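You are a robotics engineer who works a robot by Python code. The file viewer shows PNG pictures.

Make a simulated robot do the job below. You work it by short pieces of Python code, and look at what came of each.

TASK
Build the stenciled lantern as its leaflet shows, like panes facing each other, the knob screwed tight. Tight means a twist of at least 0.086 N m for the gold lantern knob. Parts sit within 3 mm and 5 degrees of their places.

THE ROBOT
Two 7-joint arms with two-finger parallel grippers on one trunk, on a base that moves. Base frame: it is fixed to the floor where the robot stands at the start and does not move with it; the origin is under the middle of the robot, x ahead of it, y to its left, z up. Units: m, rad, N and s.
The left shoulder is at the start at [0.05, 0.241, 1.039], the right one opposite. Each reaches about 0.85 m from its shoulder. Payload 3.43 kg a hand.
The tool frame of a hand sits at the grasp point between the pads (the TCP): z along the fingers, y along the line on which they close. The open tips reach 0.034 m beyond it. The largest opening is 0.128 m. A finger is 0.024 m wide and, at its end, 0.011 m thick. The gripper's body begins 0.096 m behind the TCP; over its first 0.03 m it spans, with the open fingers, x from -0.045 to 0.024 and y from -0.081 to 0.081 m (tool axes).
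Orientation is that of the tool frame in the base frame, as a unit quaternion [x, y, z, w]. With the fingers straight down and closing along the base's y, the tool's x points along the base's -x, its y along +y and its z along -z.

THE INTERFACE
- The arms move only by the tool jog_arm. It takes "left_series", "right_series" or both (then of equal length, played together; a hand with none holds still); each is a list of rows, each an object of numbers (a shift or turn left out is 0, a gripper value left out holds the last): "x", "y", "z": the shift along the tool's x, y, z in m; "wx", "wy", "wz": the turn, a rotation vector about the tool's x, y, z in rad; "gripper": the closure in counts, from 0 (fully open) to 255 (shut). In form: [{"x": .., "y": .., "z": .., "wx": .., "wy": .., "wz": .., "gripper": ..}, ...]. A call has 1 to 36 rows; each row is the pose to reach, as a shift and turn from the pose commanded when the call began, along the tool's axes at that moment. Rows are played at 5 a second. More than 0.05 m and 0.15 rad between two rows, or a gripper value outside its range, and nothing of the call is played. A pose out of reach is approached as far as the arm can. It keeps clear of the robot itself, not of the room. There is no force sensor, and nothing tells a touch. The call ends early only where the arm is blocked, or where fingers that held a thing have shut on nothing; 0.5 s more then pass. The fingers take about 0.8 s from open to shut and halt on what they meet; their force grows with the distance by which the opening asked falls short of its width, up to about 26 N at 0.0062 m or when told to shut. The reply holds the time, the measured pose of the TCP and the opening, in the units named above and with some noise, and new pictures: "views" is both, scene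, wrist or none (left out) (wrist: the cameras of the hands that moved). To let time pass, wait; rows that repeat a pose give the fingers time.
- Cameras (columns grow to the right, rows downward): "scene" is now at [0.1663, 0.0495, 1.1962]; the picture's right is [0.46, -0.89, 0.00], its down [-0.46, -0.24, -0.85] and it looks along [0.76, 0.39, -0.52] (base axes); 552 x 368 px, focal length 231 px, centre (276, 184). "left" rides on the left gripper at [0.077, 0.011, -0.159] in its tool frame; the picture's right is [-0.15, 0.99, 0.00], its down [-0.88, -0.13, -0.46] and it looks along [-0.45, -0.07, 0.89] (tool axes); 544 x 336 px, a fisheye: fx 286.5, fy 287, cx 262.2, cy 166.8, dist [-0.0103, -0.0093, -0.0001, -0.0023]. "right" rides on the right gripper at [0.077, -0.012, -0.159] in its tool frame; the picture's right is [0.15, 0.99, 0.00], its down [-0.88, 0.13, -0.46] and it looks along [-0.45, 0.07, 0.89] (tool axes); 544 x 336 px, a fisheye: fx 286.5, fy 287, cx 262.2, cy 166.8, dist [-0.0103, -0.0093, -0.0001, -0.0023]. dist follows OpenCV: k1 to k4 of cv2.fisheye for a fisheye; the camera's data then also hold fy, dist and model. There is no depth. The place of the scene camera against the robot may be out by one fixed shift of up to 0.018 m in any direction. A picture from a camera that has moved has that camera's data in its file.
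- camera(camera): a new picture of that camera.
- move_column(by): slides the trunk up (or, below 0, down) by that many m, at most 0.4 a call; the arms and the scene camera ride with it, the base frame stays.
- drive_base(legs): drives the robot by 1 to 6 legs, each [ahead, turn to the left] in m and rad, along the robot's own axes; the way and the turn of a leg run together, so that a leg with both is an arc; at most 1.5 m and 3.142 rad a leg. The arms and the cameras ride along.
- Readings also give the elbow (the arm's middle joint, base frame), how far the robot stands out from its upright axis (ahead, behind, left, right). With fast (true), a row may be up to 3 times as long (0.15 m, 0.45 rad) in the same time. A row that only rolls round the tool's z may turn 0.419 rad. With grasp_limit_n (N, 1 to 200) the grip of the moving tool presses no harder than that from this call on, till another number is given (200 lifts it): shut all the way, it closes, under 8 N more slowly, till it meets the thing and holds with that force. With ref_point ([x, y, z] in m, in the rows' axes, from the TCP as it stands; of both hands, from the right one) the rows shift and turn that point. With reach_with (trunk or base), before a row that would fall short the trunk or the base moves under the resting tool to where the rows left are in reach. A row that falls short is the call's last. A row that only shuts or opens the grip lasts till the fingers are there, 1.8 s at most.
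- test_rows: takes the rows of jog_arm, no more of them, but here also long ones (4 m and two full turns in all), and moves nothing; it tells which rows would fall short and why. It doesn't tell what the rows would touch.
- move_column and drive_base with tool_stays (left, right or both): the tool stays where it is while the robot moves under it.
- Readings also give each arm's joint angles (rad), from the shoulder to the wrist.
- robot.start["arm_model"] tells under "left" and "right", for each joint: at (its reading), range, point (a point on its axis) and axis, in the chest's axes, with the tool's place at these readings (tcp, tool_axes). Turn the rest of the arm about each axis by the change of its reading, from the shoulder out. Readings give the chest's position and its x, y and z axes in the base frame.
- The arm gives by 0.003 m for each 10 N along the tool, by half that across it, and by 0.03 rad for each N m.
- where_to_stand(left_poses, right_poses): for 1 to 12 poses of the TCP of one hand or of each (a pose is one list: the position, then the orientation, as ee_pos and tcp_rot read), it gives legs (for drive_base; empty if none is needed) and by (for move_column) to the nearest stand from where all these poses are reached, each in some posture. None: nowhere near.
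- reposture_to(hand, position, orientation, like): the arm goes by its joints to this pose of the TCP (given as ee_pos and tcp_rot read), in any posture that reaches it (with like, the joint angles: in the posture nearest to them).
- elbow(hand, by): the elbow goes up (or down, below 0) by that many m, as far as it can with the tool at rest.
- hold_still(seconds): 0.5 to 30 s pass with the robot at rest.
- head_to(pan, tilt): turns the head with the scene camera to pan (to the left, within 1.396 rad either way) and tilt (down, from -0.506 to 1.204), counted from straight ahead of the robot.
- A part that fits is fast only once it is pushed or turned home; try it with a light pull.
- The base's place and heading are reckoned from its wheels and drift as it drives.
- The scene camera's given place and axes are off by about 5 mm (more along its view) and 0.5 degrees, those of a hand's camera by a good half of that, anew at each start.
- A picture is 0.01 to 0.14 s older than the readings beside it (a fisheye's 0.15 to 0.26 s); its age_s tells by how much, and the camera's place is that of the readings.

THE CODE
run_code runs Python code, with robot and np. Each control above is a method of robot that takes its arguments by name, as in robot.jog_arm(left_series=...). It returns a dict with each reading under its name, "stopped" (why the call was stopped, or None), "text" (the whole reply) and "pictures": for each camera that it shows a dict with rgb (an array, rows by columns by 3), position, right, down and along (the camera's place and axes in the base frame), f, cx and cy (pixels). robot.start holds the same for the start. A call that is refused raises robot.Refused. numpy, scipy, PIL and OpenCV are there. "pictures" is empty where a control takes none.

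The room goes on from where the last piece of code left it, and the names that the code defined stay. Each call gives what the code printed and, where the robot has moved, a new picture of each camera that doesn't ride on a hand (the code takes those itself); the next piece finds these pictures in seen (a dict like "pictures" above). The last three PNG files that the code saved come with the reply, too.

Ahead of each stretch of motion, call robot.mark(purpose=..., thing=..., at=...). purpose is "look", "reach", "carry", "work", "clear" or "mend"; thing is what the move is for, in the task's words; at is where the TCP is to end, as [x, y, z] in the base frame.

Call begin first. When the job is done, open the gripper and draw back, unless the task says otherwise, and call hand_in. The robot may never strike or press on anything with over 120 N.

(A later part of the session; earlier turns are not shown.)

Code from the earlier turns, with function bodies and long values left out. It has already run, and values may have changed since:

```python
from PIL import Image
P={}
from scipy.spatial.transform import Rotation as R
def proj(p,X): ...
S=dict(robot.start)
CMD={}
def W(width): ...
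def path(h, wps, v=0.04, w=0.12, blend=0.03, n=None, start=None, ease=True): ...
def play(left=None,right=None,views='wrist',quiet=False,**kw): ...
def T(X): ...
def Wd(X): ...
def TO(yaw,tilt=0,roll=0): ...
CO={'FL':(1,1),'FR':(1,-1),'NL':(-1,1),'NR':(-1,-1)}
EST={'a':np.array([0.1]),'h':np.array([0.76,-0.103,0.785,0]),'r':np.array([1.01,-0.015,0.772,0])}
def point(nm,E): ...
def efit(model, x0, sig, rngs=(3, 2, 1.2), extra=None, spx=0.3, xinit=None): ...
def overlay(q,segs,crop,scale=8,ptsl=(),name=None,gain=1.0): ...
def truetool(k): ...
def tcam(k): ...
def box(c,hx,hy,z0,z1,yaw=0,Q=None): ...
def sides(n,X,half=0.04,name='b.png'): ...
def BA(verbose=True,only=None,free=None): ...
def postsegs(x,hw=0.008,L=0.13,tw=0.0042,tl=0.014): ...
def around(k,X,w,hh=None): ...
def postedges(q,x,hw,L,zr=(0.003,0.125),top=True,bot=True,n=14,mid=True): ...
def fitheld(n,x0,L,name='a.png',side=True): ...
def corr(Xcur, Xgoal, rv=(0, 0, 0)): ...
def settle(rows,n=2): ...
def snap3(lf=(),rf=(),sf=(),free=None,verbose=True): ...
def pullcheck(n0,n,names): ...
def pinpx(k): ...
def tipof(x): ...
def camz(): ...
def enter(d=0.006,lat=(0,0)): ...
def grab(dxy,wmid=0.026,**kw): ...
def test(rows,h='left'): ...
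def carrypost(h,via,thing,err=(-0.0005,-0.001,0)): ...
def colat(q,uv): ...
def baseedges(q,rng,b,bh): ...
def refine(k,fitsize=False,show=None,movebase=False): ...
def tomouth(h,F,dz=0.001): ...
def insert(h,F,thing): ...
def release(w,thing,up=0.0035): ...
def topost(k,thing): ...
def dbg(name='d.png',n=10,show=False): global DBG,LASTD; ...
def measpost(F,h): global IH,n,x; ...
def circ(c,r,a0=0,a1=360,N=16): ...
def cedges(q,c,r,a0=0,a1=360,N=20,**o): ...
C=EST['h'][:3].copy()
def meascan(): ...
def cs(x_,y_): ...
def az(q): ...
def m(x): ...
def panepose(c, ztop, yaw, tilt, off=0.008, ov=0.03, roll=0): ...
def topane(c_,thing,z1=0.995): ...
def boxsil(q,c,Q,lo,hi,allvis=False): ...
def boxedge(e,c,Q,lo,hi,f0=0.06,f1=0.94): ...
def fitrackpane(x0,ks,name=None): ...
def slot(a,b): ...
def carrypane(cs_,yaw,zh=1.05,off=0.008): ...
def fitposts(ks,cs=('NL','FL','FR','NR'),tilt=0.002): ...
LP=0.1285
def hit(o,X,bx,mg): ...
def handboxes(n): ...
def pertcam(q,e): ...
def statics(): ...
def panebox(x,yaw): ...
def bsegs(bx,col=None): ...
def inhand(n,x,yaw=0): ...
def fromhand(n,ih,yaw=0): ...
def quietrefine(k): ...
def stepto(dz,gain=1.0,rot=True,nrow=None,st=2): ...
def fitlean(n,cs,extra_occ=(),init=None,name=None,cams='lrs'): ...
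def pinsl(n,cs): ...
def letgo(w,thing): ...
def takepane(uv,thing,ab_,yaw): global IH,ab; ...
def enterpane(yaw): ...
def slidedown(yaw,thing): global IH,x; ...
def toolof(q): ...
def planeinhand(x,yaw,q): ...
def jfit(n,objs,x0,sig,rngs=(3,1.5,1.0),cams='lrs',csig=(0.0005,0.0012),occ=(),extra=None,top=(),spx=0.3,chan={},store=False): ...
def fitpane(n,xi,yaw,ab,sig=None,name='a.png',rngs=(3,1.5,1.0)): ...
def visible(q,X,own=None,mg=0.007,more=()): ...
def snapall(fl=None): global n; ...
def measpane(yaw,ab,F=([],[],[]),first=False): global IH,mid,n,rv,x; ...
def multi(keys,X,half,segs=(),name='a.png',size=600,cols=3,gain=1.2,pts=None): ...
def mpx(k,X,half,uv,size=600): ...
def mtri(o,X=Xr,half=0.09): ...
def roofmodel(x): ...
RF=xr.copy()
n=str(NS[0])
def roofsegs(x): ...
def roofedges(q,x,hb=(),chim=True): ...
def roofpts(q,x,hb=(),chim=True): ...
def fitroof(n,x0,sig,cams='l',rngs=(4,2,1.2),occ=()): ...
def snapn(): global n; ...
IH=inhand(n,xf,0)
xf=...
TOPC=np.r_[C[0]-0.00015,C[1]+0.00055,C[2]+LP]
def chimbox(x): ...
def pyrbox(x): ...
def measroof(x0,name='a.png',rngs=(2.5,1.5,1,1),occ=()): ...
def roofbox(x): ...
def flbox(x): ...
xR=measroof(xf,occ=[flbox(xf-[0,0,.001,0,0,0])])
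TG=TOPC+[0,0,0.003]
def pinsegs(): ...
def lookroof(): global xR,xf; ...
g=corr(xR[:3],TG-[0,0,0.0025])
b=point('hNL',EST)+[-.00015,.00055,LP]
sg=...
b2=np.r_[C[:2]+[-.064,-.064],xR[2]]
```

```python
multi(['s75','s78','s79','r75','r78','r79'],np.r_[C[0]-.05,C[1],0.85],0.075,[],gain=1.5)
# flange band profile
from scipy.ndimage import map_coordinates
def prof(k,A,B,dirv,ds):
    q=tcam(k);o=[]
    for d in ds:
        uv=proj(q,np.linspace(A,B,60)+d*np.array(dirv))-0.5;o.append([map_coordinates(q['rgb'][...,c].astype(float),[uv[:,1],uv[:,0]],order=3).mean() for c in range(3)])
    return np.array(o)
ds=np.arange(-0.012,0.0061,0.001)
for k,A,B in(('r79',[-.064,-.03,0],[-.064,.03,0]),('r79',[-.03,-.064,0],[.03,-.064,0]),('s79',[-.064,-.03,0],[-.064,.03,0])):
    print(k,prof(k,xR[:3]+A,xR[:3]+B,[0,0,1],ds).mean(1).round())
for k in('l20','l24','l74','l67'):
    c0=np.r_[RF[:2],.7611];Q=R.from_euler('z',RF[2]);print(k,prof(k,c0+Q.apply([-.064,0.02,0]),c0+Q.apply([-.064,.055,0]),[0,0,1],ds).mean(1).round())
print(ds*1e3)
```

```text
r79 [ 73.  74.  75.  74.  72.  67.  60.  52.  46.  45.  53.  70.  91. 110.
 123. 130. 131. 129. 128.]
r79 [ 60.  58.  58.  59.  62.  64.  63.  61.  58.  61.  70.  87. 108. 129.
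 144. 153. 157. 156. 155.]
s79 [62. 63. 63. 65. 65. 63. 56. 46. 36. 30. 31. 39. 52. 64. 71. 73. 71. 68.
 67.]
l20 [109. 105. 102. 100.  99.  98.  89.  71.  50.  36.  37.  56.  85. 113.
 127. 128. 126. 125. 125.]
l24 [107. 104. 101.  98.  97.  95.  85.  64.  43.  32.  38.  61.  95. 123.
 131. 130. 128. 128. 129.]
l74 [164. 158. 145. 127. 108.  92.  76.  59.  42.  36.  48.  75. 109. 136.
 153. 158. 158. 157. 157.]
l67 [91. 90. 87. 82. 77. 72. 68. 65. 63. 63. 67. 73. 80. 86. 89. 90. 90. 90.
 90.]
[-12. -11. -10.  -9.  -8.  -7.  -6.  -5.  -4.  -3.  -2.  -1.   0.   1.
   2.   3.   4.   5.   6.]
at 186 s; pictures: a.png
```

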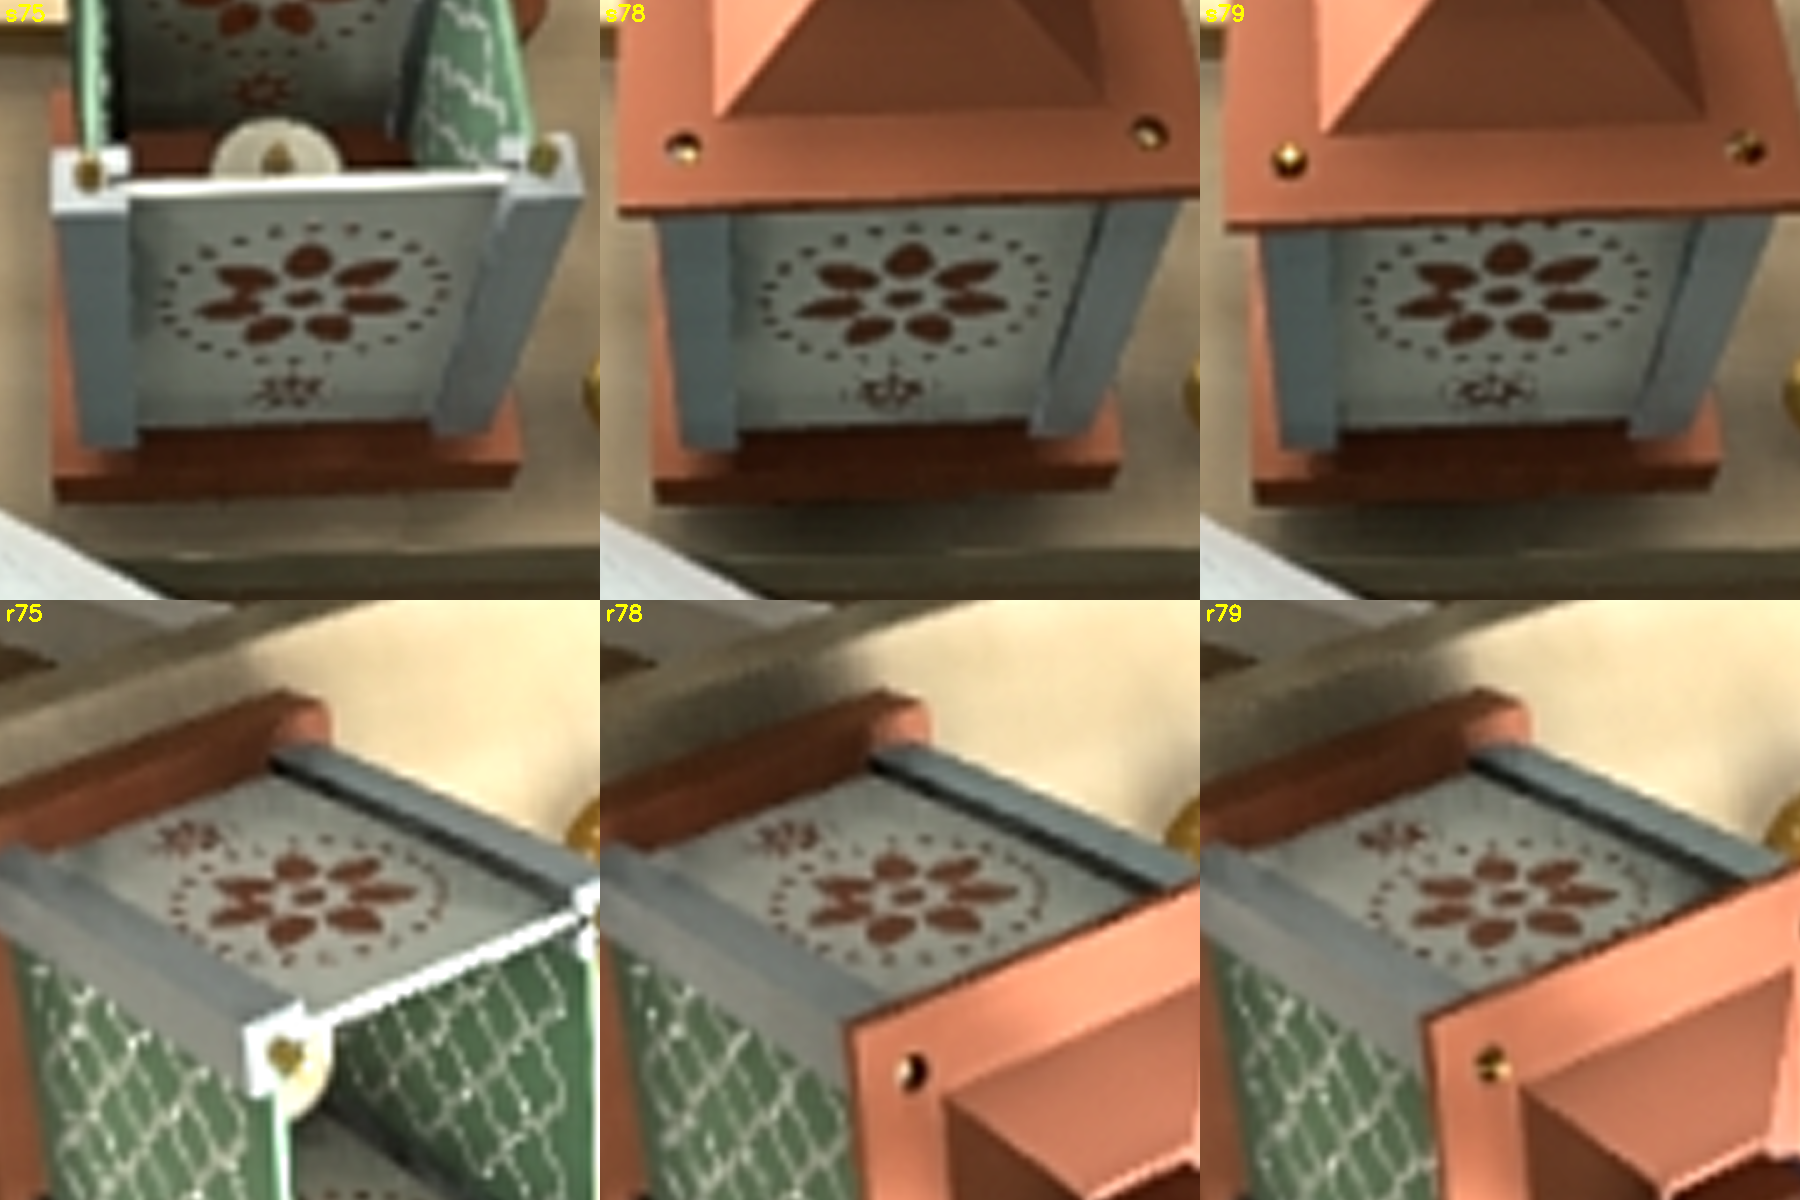

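```python
pc,Q=CMD['left'];play(left=settle(path('left',[(pc-[0,0,0.003],Q)],n=2),1));z79=xR[2];lookroof()
Xc=EST['cap'].copy();res=[]
for k in P:
    if k[0]!='l' or not k[1:].isdigit(): continue
    q=tcam(k);u=proj(q,Xc)[0]
    if 12<u[0]<532 and 12<u[1]<300: res.append((k,round(float(np.linalg.norm(q['position']-Xc)),2),u.round().tolist()))
print(res)
multi(['l6','l19','l25','l31','l30','s76'],Xc,0.04,name='b.png',gain=2)
```

```text
left t 187.1 pos [0.7117, 0.2899, 0.969] err mm [-0.  -1.7  7.9] rot err deg [ 0.03 -0.11  0.21] w 0.0293 q [2.173, 0.668, -1.885, 2.063, 2.018, -1.429, 1.827] chest [0.3461, 0.1575, 1.0973]
slip [ 0.  -0.  -0.1 -0.3 -3.  -0.6]
hand cam [1.81 1.44 0.65] [-0.08 -0.04  0.16]
roof-target mm [ 0.4  -0.24  2.29] deg [-0.07 -0.15  0.02] sd [0.18 0.12 0.26 2.16 1.89 1.81]
[('l3', 0.63, [269.0, 227.0]), ('l5', 0.53, [425.0, 135.0]), ('l6', 0.41, [479.0, 174.0]), ('l7', 0.41, [480.0, 174.0]), ('l8', 0.43, [467.0, 163.0]), ('l9', 0.43, [517.0, 34.0]), ('l10', 0.43, [518.0, 36.0]), ('l11', 0.43, [518.0, 39.0]), ('l12', 0.42, [527.0, 41.0]), ('l13', 0.42, [524.0, 40.0]), ('l14', 0.42, [520.0, 36.0]), ('l15', 0.43, [519.0, 39.0]), ('l16', 0.42, [526.0, 35.0]), ('l19', 0.39, [483.0, 144.0]), ('l25', 0.37, [490.0, 112.0]), ('l26', 0.44, [515.0, 108.0]), ('l27', 0.44, [515.0, 111.0]), ('l28', 0.44, [515.0, 111.0]), ('l29', 0.44, [516.0, 111.0]), ('l30', 0.43, [523.0, 115.0]), ('l31', 0.37, [496.0, 78.0]), ('l37', 0.38, [410.0, 271.0]), ('l38', 0.45, [418.0, 298.0]), ('l42', 0.39, [48.0, 119.0]), ('l47', 0.47, [490.0, 27.0]), ('l48', 0.44, [513.0, 42.0]), ('l49', 0.44, [512.0, 42.0]), ('l50', 0.36, [74.0, 111.0]), ('l51', 0.61, [493.0, 12.0]), ('l52', 0.6, [497.0, 15.0]), ('l53', 0.6, [497.0, 15.0]), ('l54', 0.59, [498.0, 16.0]), ('l55', 0.59, [500.0, 16.0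]), ('l56', 0.55, [526.0, 32.0]), ('l58', 0.34, [98.0, 102.0]), ('l59', 0.66, [314.0, 192.0]), ('l60', 0.65, [312.0, 195.0]), ('l61', 0.65, [312.0, 196.0]), ('l62', 0.65, [313.0, 196.0]), ('l63', 0.65, [314.0, 196.0]), ('l64', 0.66, [313.0, 194.0]), ('l65', 0.65, [313.0, 196.0]), ('l66', 0.61, [319.0, 223.0]), ('l67', 0.59, [323.0, 244.0]), ('l68', 0.32, [133.0, 95.0]), ('l69', 0.66, [270.0, 199.0]), ('l70', 0.66, [270.0, 203.0]), ('l71', 0.65, [270.0, 204.0]), ('l72', 0.65, [268.0, 207.0]), ('l73', 0.61, [271.0, 232.0]), ('l74', 0.58, [273.0, 254.0]), ('l75', 0.33, [223.0, 250.0]), ('l76', 0.32, [219.0, 268.0]), ('l77', 0.61, [302.0, 284.0]), ('l78', 0.6, [302.0, 288.0]), ('l79', 0.59, [301.0, 290.0]), ('l80', 0.59, [301.0, 290.0])]
at 187 s; pictures: scene, a.png, b.png
```

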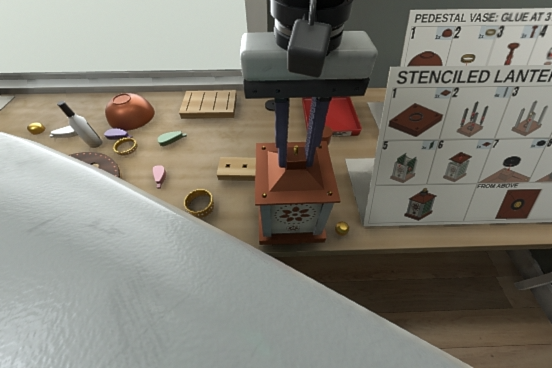

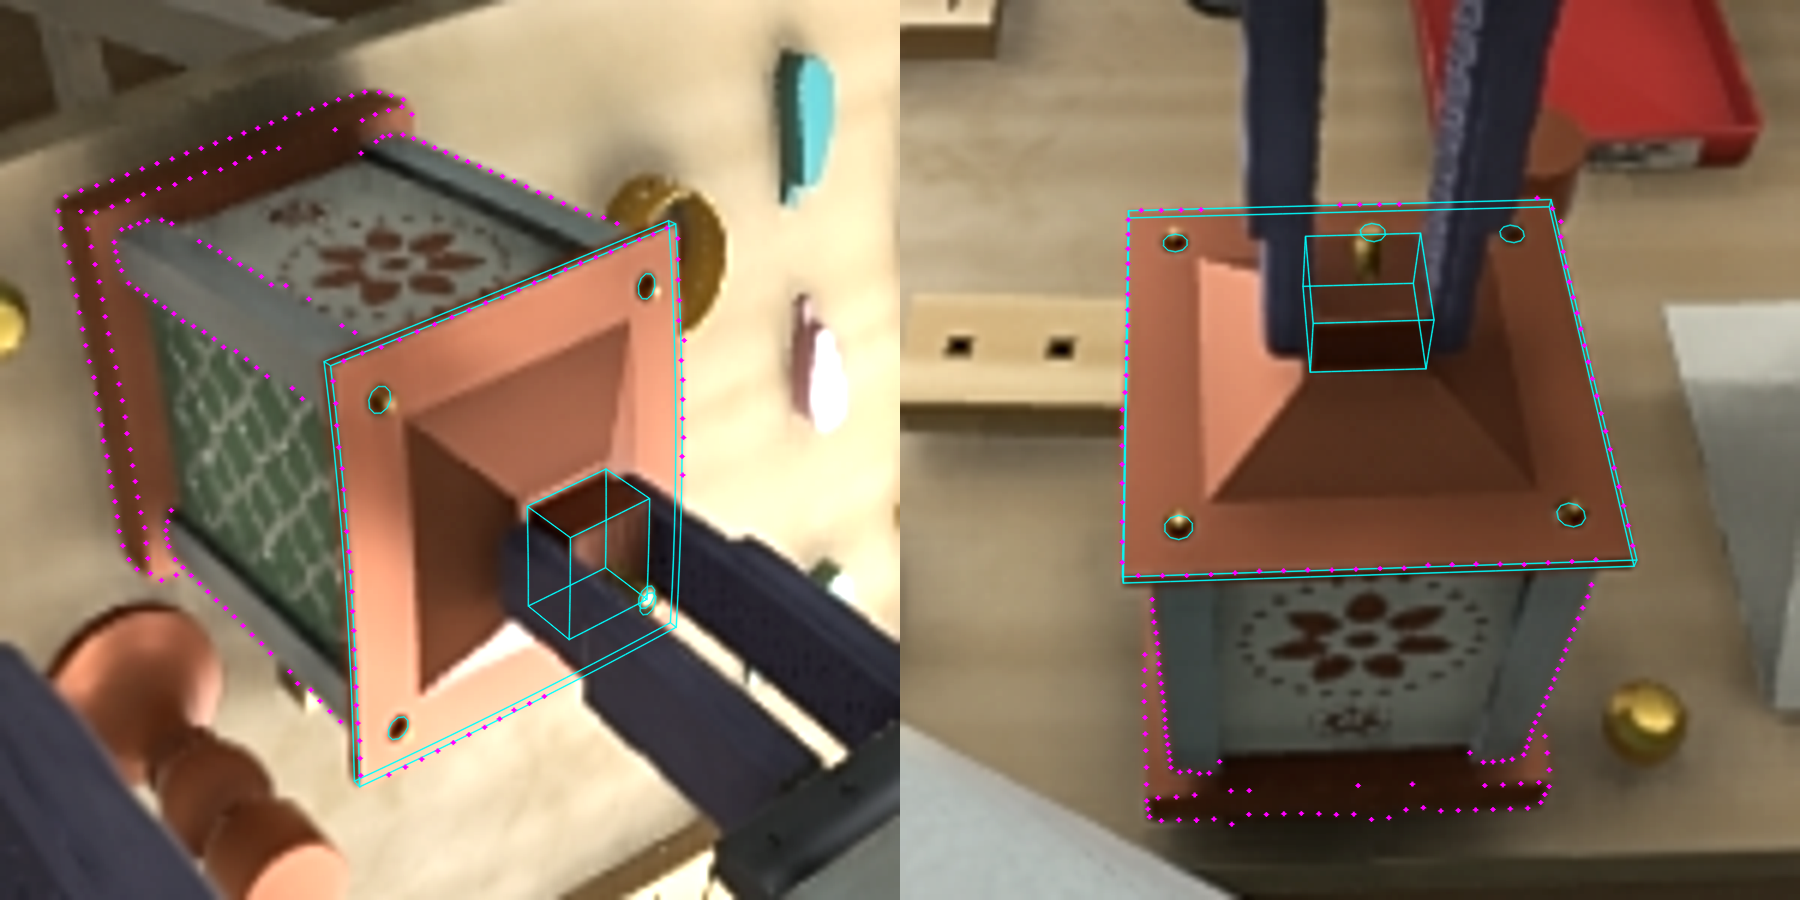

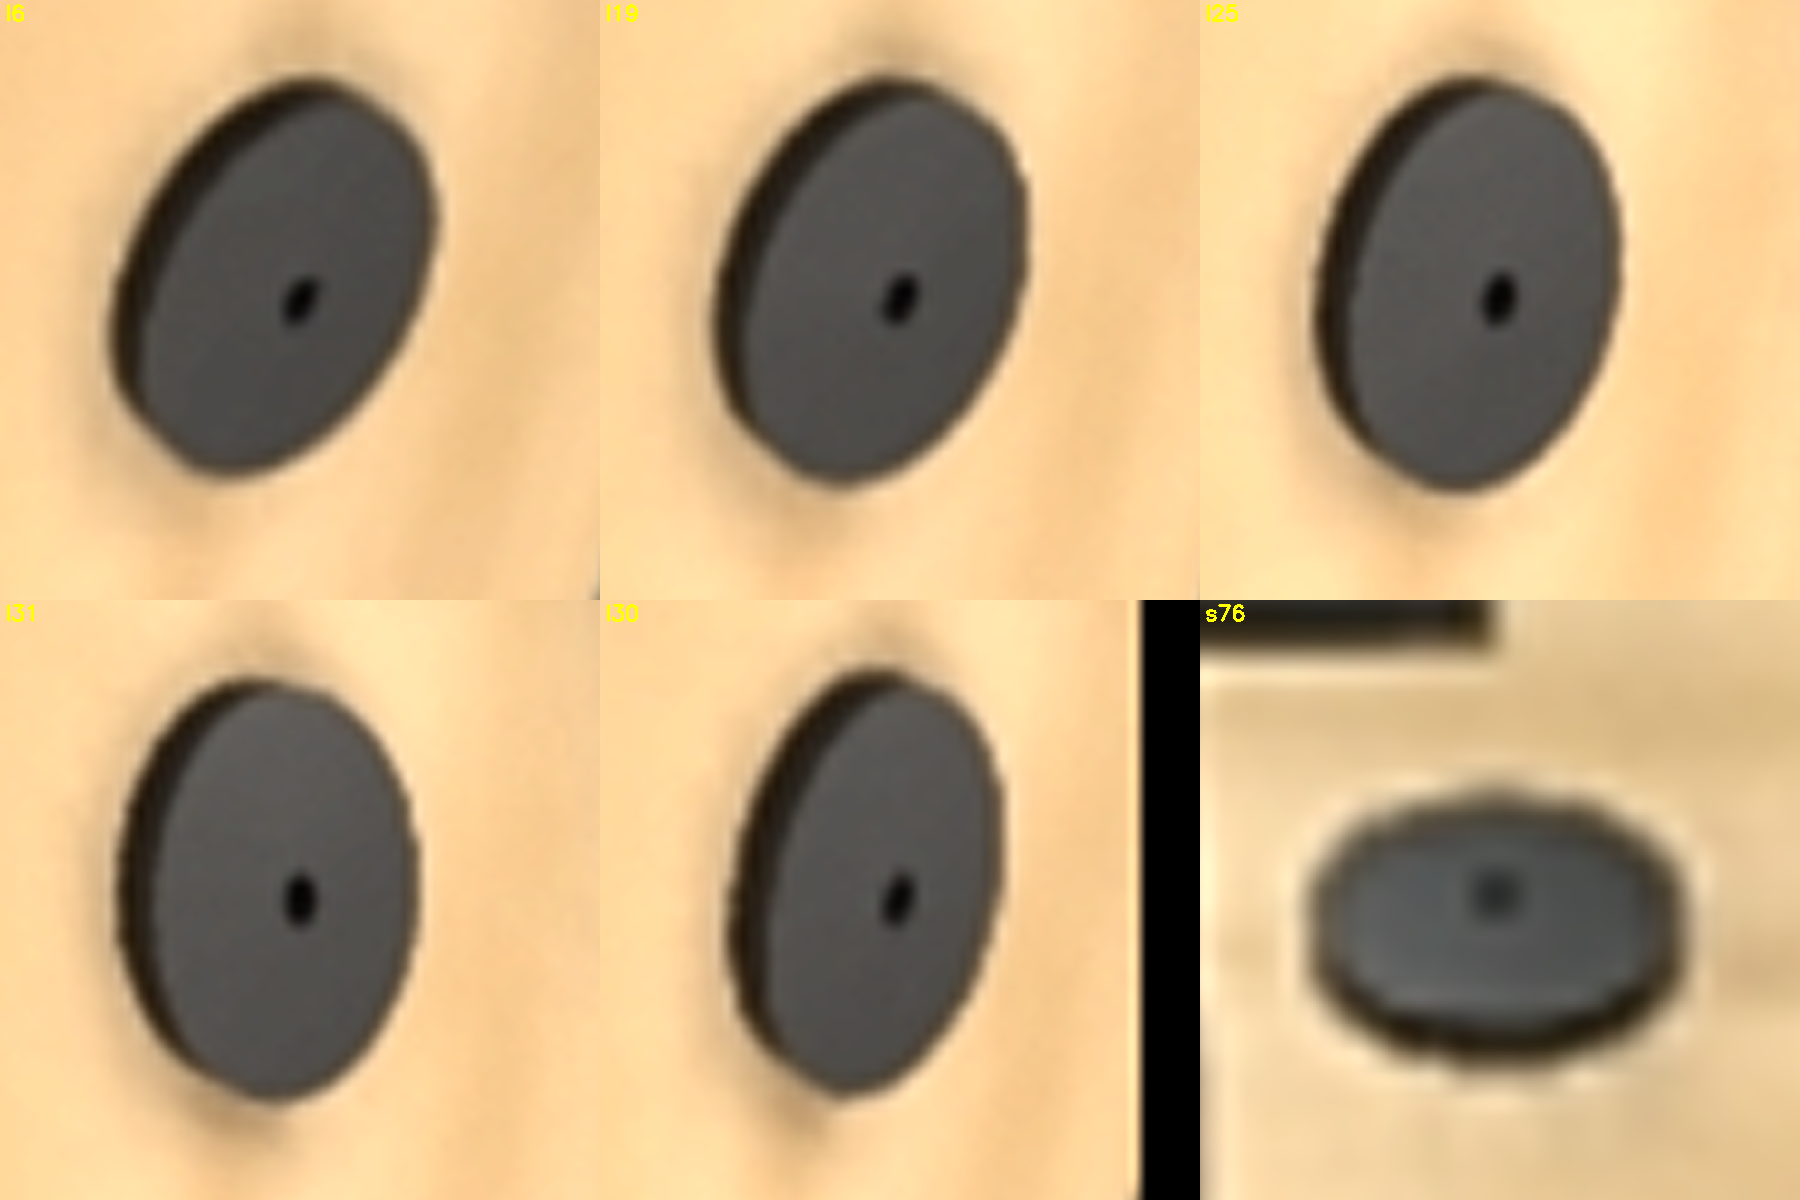

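```python
XROOF=xR.copy()
ks=['l6','l19','l25','l31','l30','l8','l10'];QS={k:tcam(k) for k in ks}
def capedges(q,c,r,z0,z1,N=14):
    d=q['position']-np.r_[c,z1];a=np.degrees(np.arctan2(d[1],d[0]))
    return cedges(q,np.r_[c,z0],r,a-75,a+75,N)+cedges(q,np.r_[c,z1],r,a+100,a+260,N)
def capmodel(x): return sum([capedges(q,x[:2],*x[2:]) for q in QS.values()],[])
xc,sd,ms,info=efit(capmodel,[Xc[0],Xc[1],0.026,0.756,0.763],[.0003,.0003,.003,.003,.003],rngs=(3,2,1.5));print(xc.round(4),sd.round(4))
sg=circ(np.r_[xc[:2],xc[3]],xc[2],N=24)+circ(np.r_[xc[:2],xc[4]],xc[2],N=24)+circ(Xc,0.0035)
multi(['l6','l25','l31','l68','l58','l50'],Xc,0.04,sg,gain=2)
multi(['l68','l58','l31','s76'],Xc,0.16,sg,gain=1.2,name='b.png',cols=2,size=700)
```

```text
[ 1.1519 -0.082   0.0256  0.757   0.7648] [0.0002 0.0001 0.0001 0.0002 0.0002]
at 187 s; pictures: a.png, b.png
```

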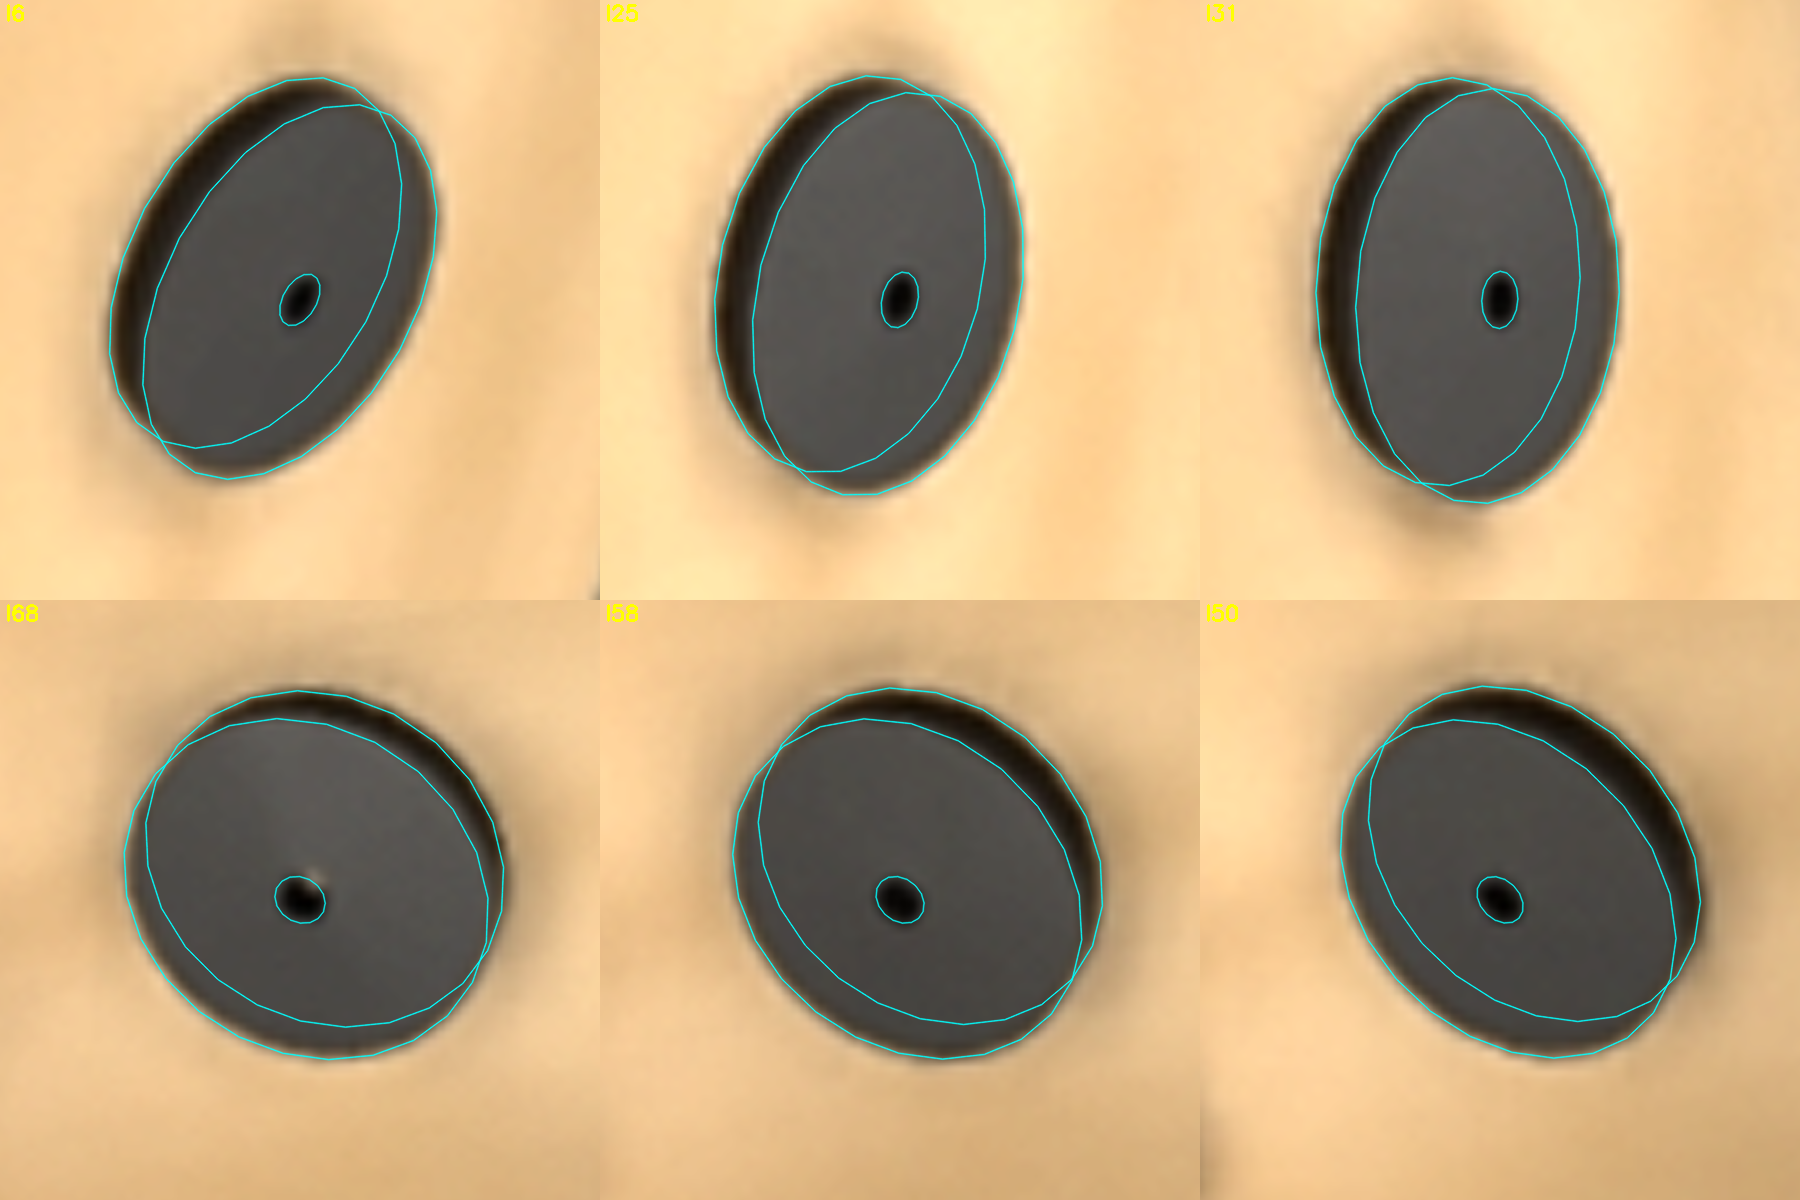

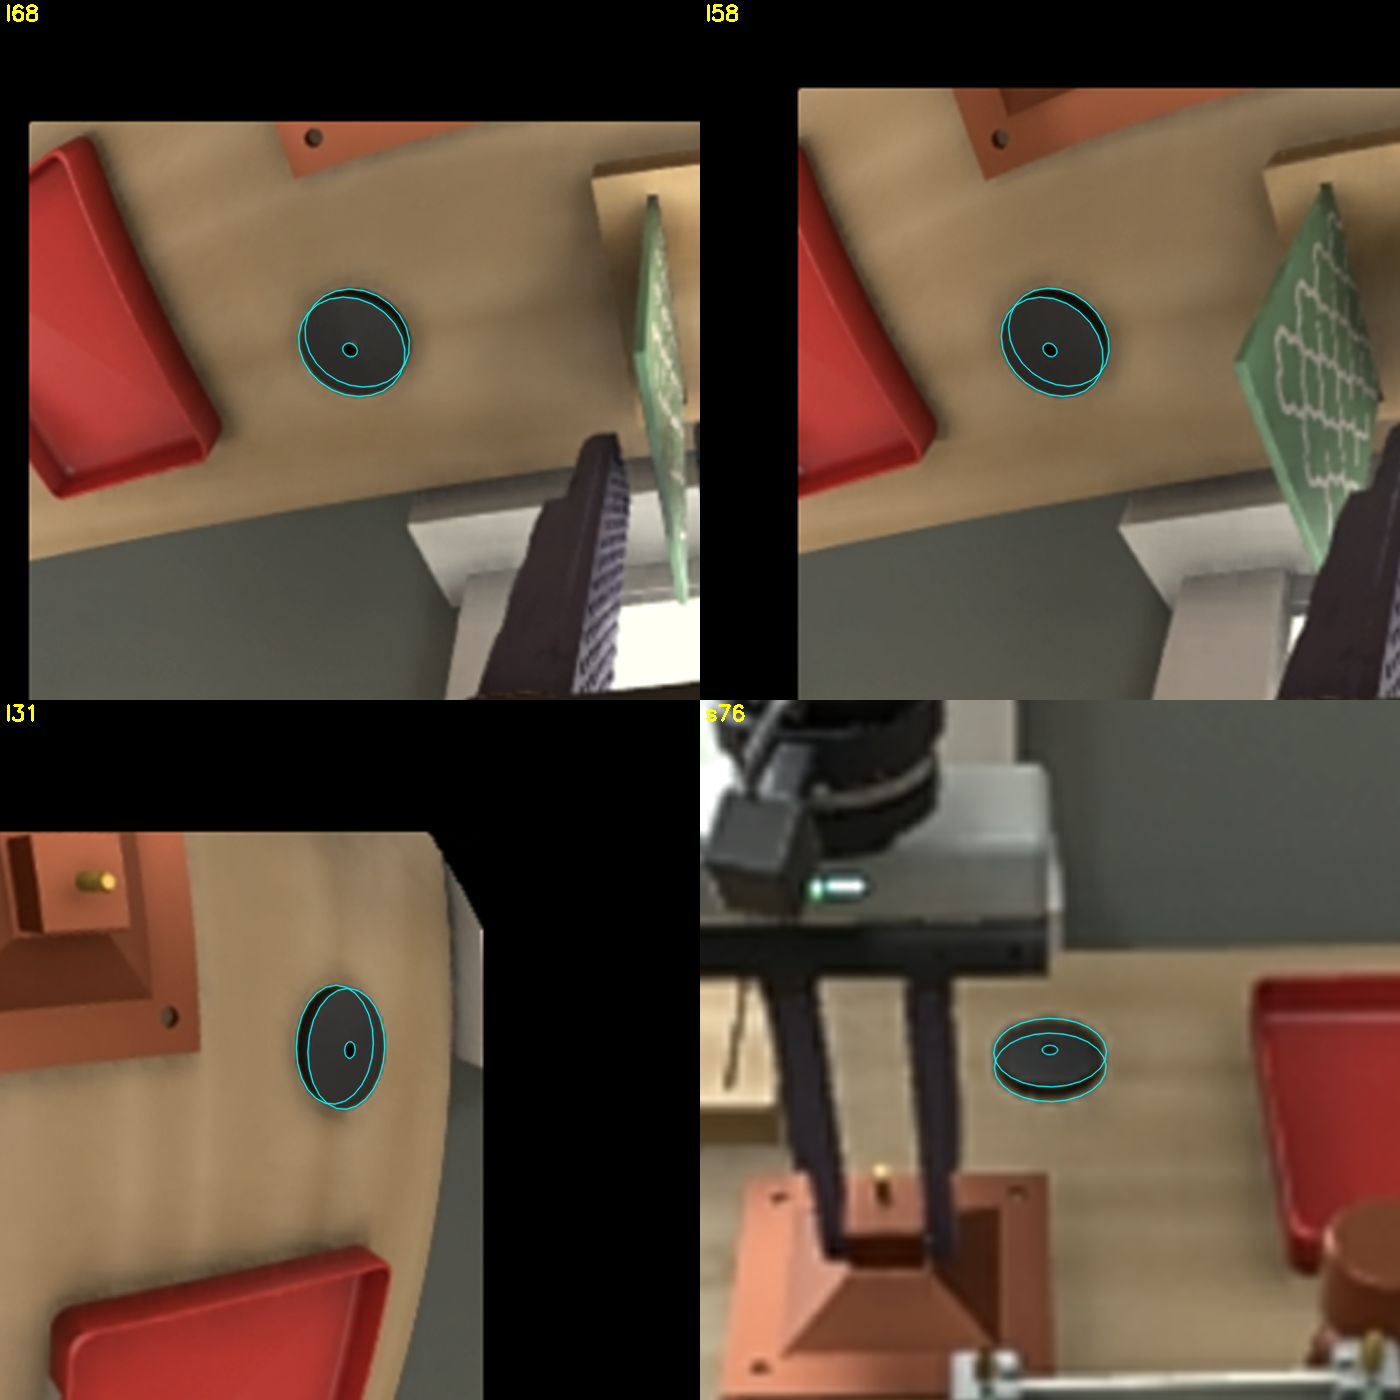

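```python
CAP=xc.copy();pc,Q=CMD['left']
for yaw,tilt in((-20,0),(-20,6),(-20,8),(-20,10),(-20,12),(-20,14),(0,12),(0,14)):
    Qc=TO(yaw,tilt);tip=Wd([CAP[0],CAP[1],0.760]);pg=tip-Qc.apply([0,0,0.034])
    rows=path('left',[(pc+[0,0,0.06],Q),(Wd([0.9,-0.09,1.02]),TO(yaw/2,tilt/2)),(pg+[0,0,0.05],Qc),(pg,Qc)],v=0.03)
    print(yaw,tilt,len(rows),end=' ');test(rows)
print(S.keys())
```

```text
-20 0 21 TEST left hand would fall short: row 17, 18, 19, 20, 21 (row 17: the arm is stretched; short by 0.008 m and 0.0 rad; no clear posture reaches the last pose from here; it does with the base 0.1 m ahead and 0.0 to the left; it does with the tool turned by [0.087, -0.524, 0.0] rad about the base axes; with reach_with the robot looks for a place from which the rows are in reach)
-20 6 21 TEST left hand would fall short: row 19, 20, 21 (row 19: joint 4 at its end (1 is at the shoulder); short by 0.018 m and 0.0 rad; no clear posture reaches the last pose from here; it does with the base 0.1 m ahead and 0.0 to the left; it does with the tool turned by [0.052, -0.262, 0.0] rad about the base axes; with reach_with the robot looks for a place from which the rows are in reach)
-20 8 21 TEST left hand would fall short: row 20, 21 (row 20: the arm is stretched; short by 0.007 m and 0.0 rad; the last pose is in reach with the trunk moved by -0.05 m; with reach_with the robot looks for a place from which the rows are in reach)
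-20 10 21 TEST every row is in reach
-20 12 21 TEST every row is in reach
-20 14 21 TEST every row is in reach
0 12 21 TEST every row is in reach
0 14 21 TEST every row is in reach
dict_keys(['stopped', 'text', 't', 'left_ee_pos', 'left_tcp_rot', 'left_grip_width', 'left_joint angles', 'left_elbow', 'right_ee_pos', 'right_tcp_rot', 'right_grip_width', 'right_joint angles', 'right_elbow', 'trunk travel left (down, up)', 'robot x, y, heading', 'stands out', 'chest position', 'chest axes', 'head pan, tilt', 'pictures', 'arm_model', "right joints allow a turn about the tool's z of", "left joints allow a turn about the tool's z of"])
at 187 s; pictures: scene
```

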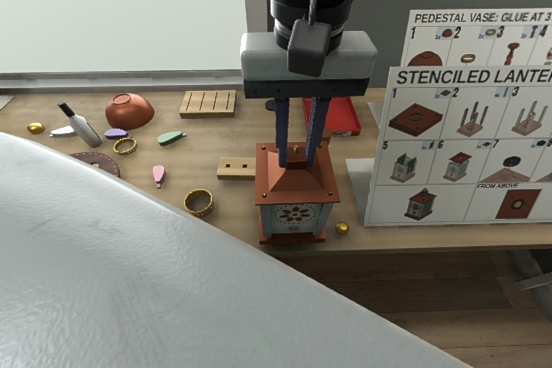

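```python
release(0.05,'roof',up=0.007)
pc,Q=CMD['left'];YC=-15;Qc=TO(YC,12);tip=Wd([CAP[0]+0.002,CAP[1]+0.001,0.774]);pg=tip-Qc.apply([0,0,0.034])
rows=path('left',[(pc+[0,0,0.05],Q,W(0.05)),(Wd([0.88,-0.095,1.02]),TO(YC/3,4),W(0.06)),(pg+Wd([-0.015,0,0.055]),Qc,W(0.075)),(pg,Qc)],v=0.032,blend=0.03)
r=test(rows)
if 'every row' in r['text']:
    robot.mark(purpose='reach',thing='black cap',at=(pg-[0,0,0.013]).tolist());play(left=settle(rows,2));snapn()
    def capsegs(x):
        Q=R.from_rotvec(x[3:6]);return [(x[:3]+Q.apply(a),x[:3]+Q.apply(b)) for a,b in circ([0,0,0],0.0256,N=24)+circ([0,0,-0.0072],0.0256,N=24)+circ([0,0,0.0012],0.0034)]
    xcap=np.r_[CAP[:2],0.7645,0,0,0]
    overlay(tcam('l'+n),capsegs(xcap),(0,0,544,336),3,name='a.png');print(T(truetool('l'+n)[0]))
    xR=measroof(XROOF,'b.png',occ=[flbox(XROOF-[0,0,.001,0,0,0])])
```

```text
TEST every row is in reach
left t 192.1 pos [1.0317, 0.5054, 0.8045] err mm [-1.   0.  -2.8] rot err deg [ 0.2  -0.25 -0.1 ] w 0.0745 q [1.555, 0.45, -1.892, 0.597, 1.747, -1.183, 0.422] chest [0.3468, 0.1578, 1.0976]
[ 1.1443 -0.0782  0.8049]
roof-target mm [0.3  0.11 2.34] deg [-0.03 -0.08  0.13] sd [0.17 0.12 0.26 1.93 1.57 1.64]
at 192 s; pictures: scene, a.png, b.png
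```

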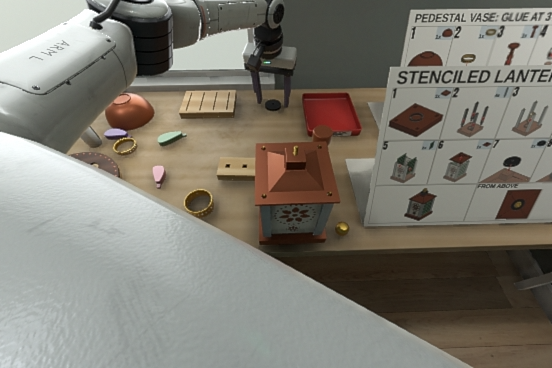

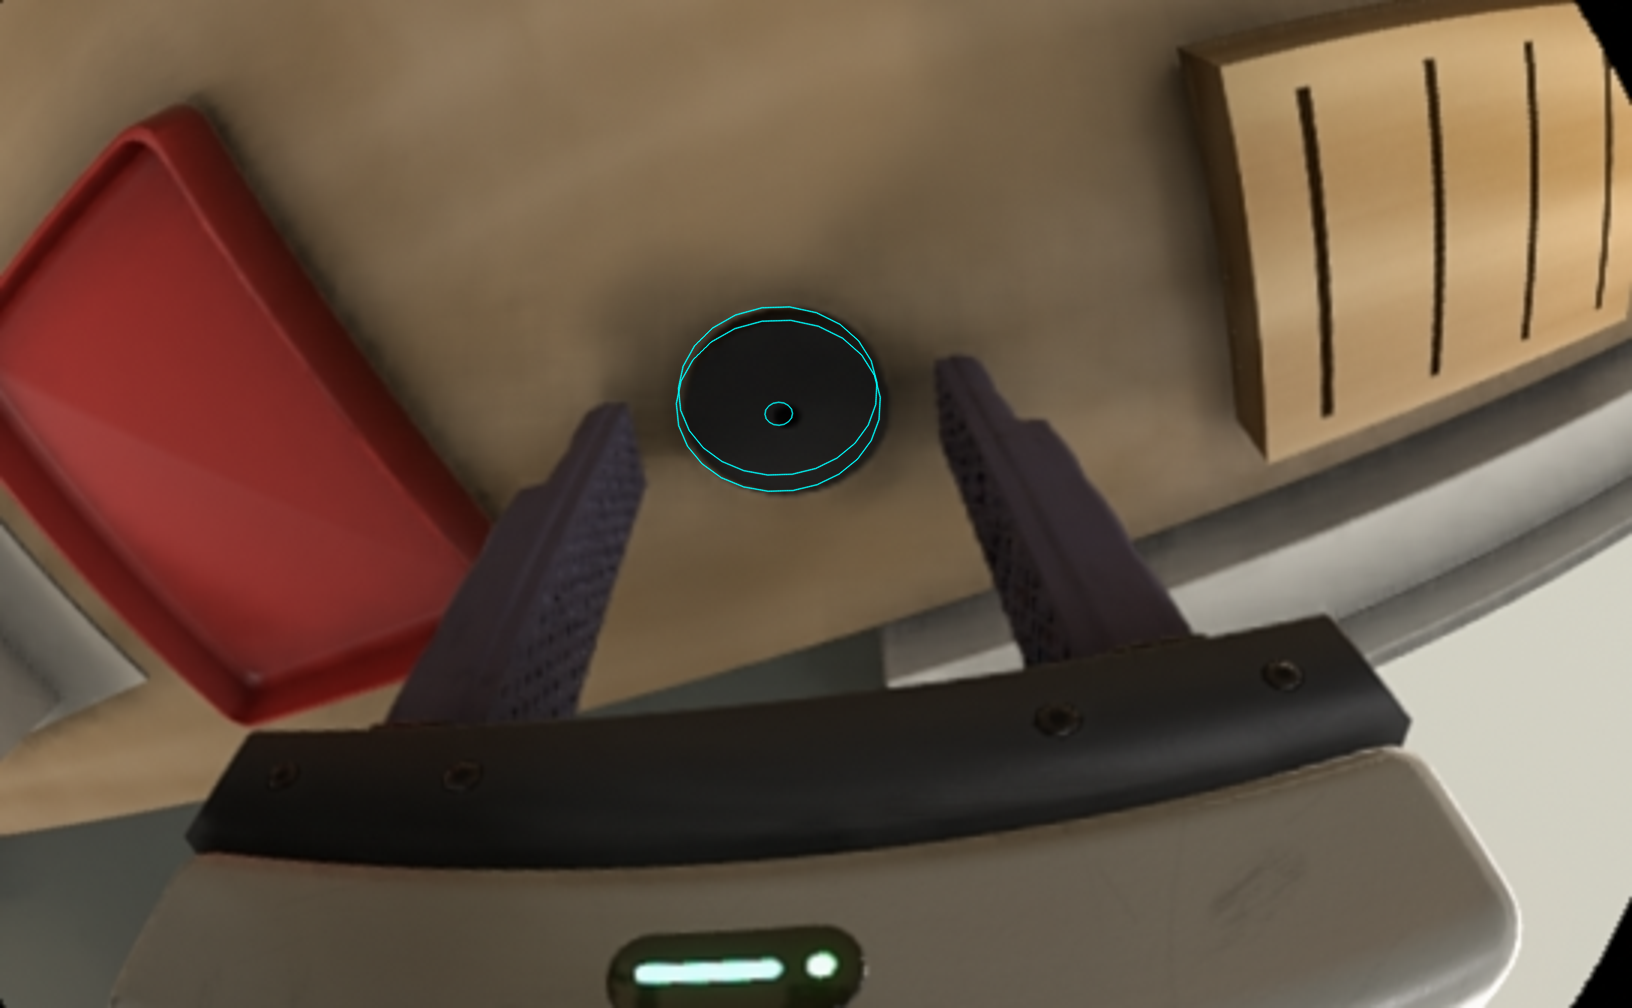

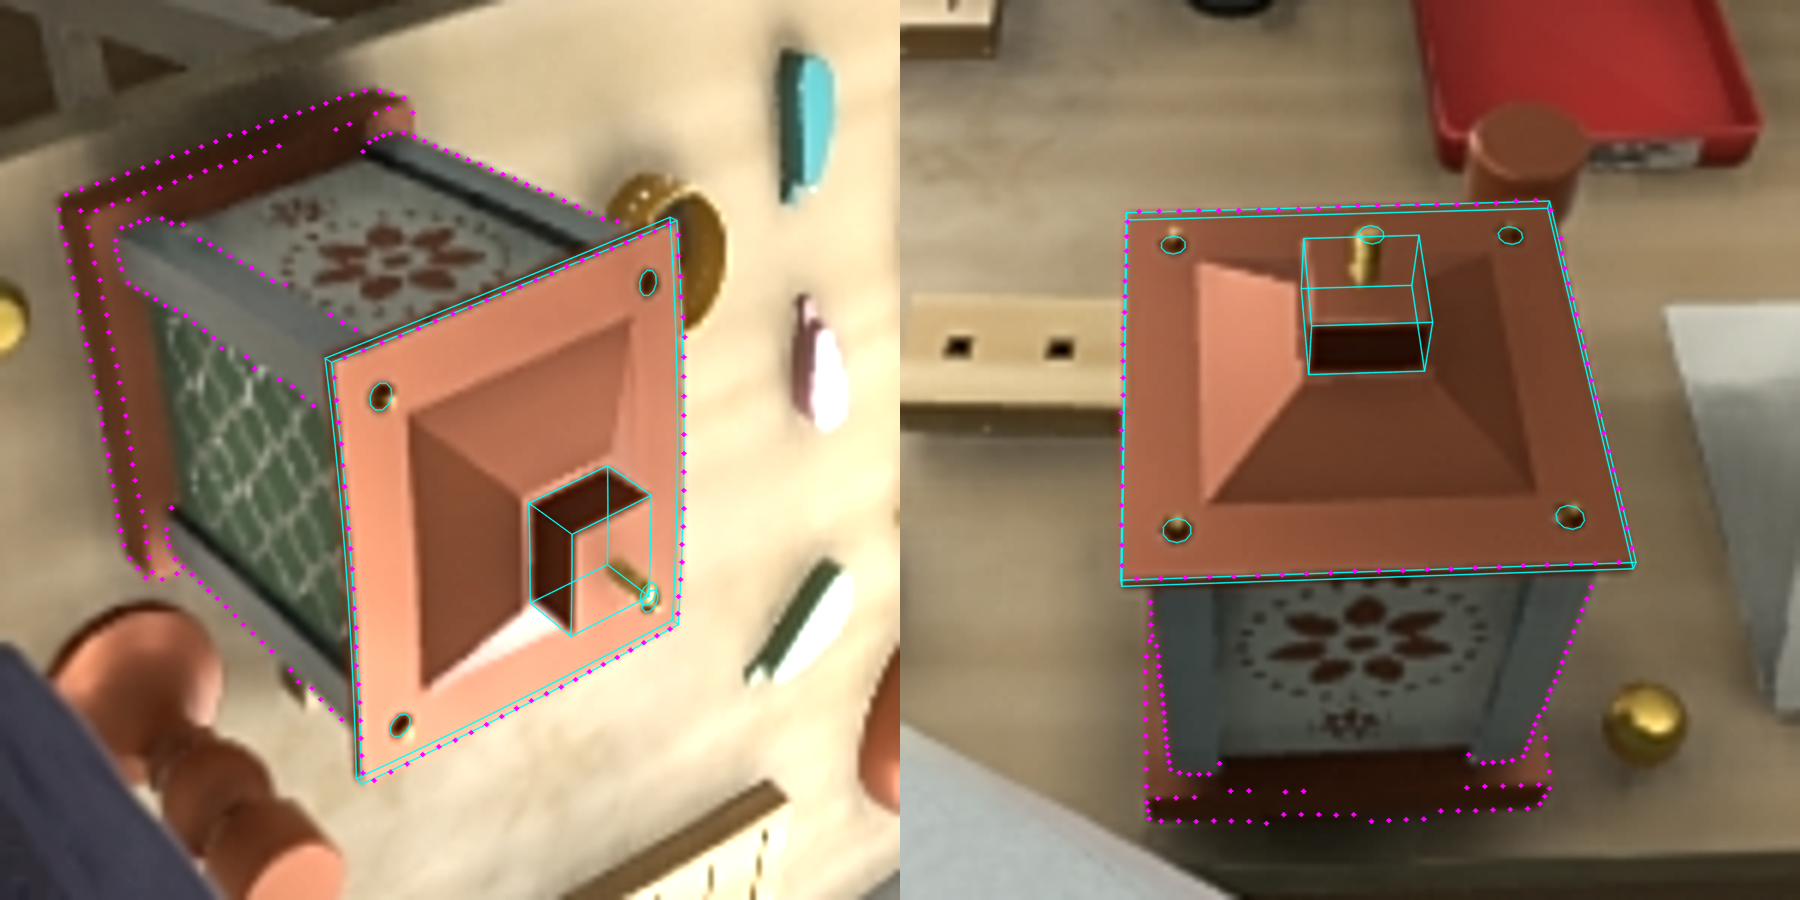

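```python
q=tcam('l'+n)
xc,sd,ms,info=efit(lambda x:capedges(q,x[:2],x[2],0.757,0.7648,N=20),[CAP[0],CAP[1],0.0256],[.003,.003,.002]);print(xc.round(4))
p,Q=truetool('l'+n);tipT=T(p+Q.apply([0,0,0.034]));print('tip',tipT.round(4))
fw=np.array([np.cos(np.radians(YC)),np.sin(np.radians(YC))]);d=np.r_[xc[:2]+0.003*fw-tipT[:2],0.7603-tipT[2]];print(d)
pc,Q=CMD['left'];pg=pc+Wd(d)
rows=path('left',[(pg,Q,W(0.062))],v=0.007);play(left=settle(rows,1));snapn()
q=tcam('l'+n);xc,sd,ms,info=efit(lambda x:capedges(q,x[:2],x[2],0.757,0.7648,N=20),xc,[.003,.003,.002]);print(xc.round(4))
p,Q=truetool('l'+n);tipT=T(p+Q.apply([0,0,0.034]));print('tip',tipT.round(4))
overlay(q,capsegs(np.r_[xc[:2],.7645,0,0,0])+sum([bsegs(b,(255,255,0)) for b in handboxes(n)[0:4:2]],[]),(180,70,340,190),8,name='a.png',gain=2)
sides(n,xcap[:3],0.07)
```

```text
[ 1.1534 -0.0803  0.026 ]
tip [ 1.1513 -0.08    0.7716]
[ 0.005  -0.0011 -0.0113]
left t 193.3 pos [1.0375, 0.5056, 0.7953] err mm [-0.1 -1.3 -0.6] rot err deg [ 0.07 -0.15 -0.11] w 0.0638 q [1.518, 0.393, -1.871, 0.473, 1.761, -1.185, 0.358] chest [0.3465, 0.1577, 1.0976]
[ 1.1544 -0.0795  0.0259]
tip [ 1.1576 -0.0826  0.7621]
at 193 s; pictures: scene, a.png, b.png
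```

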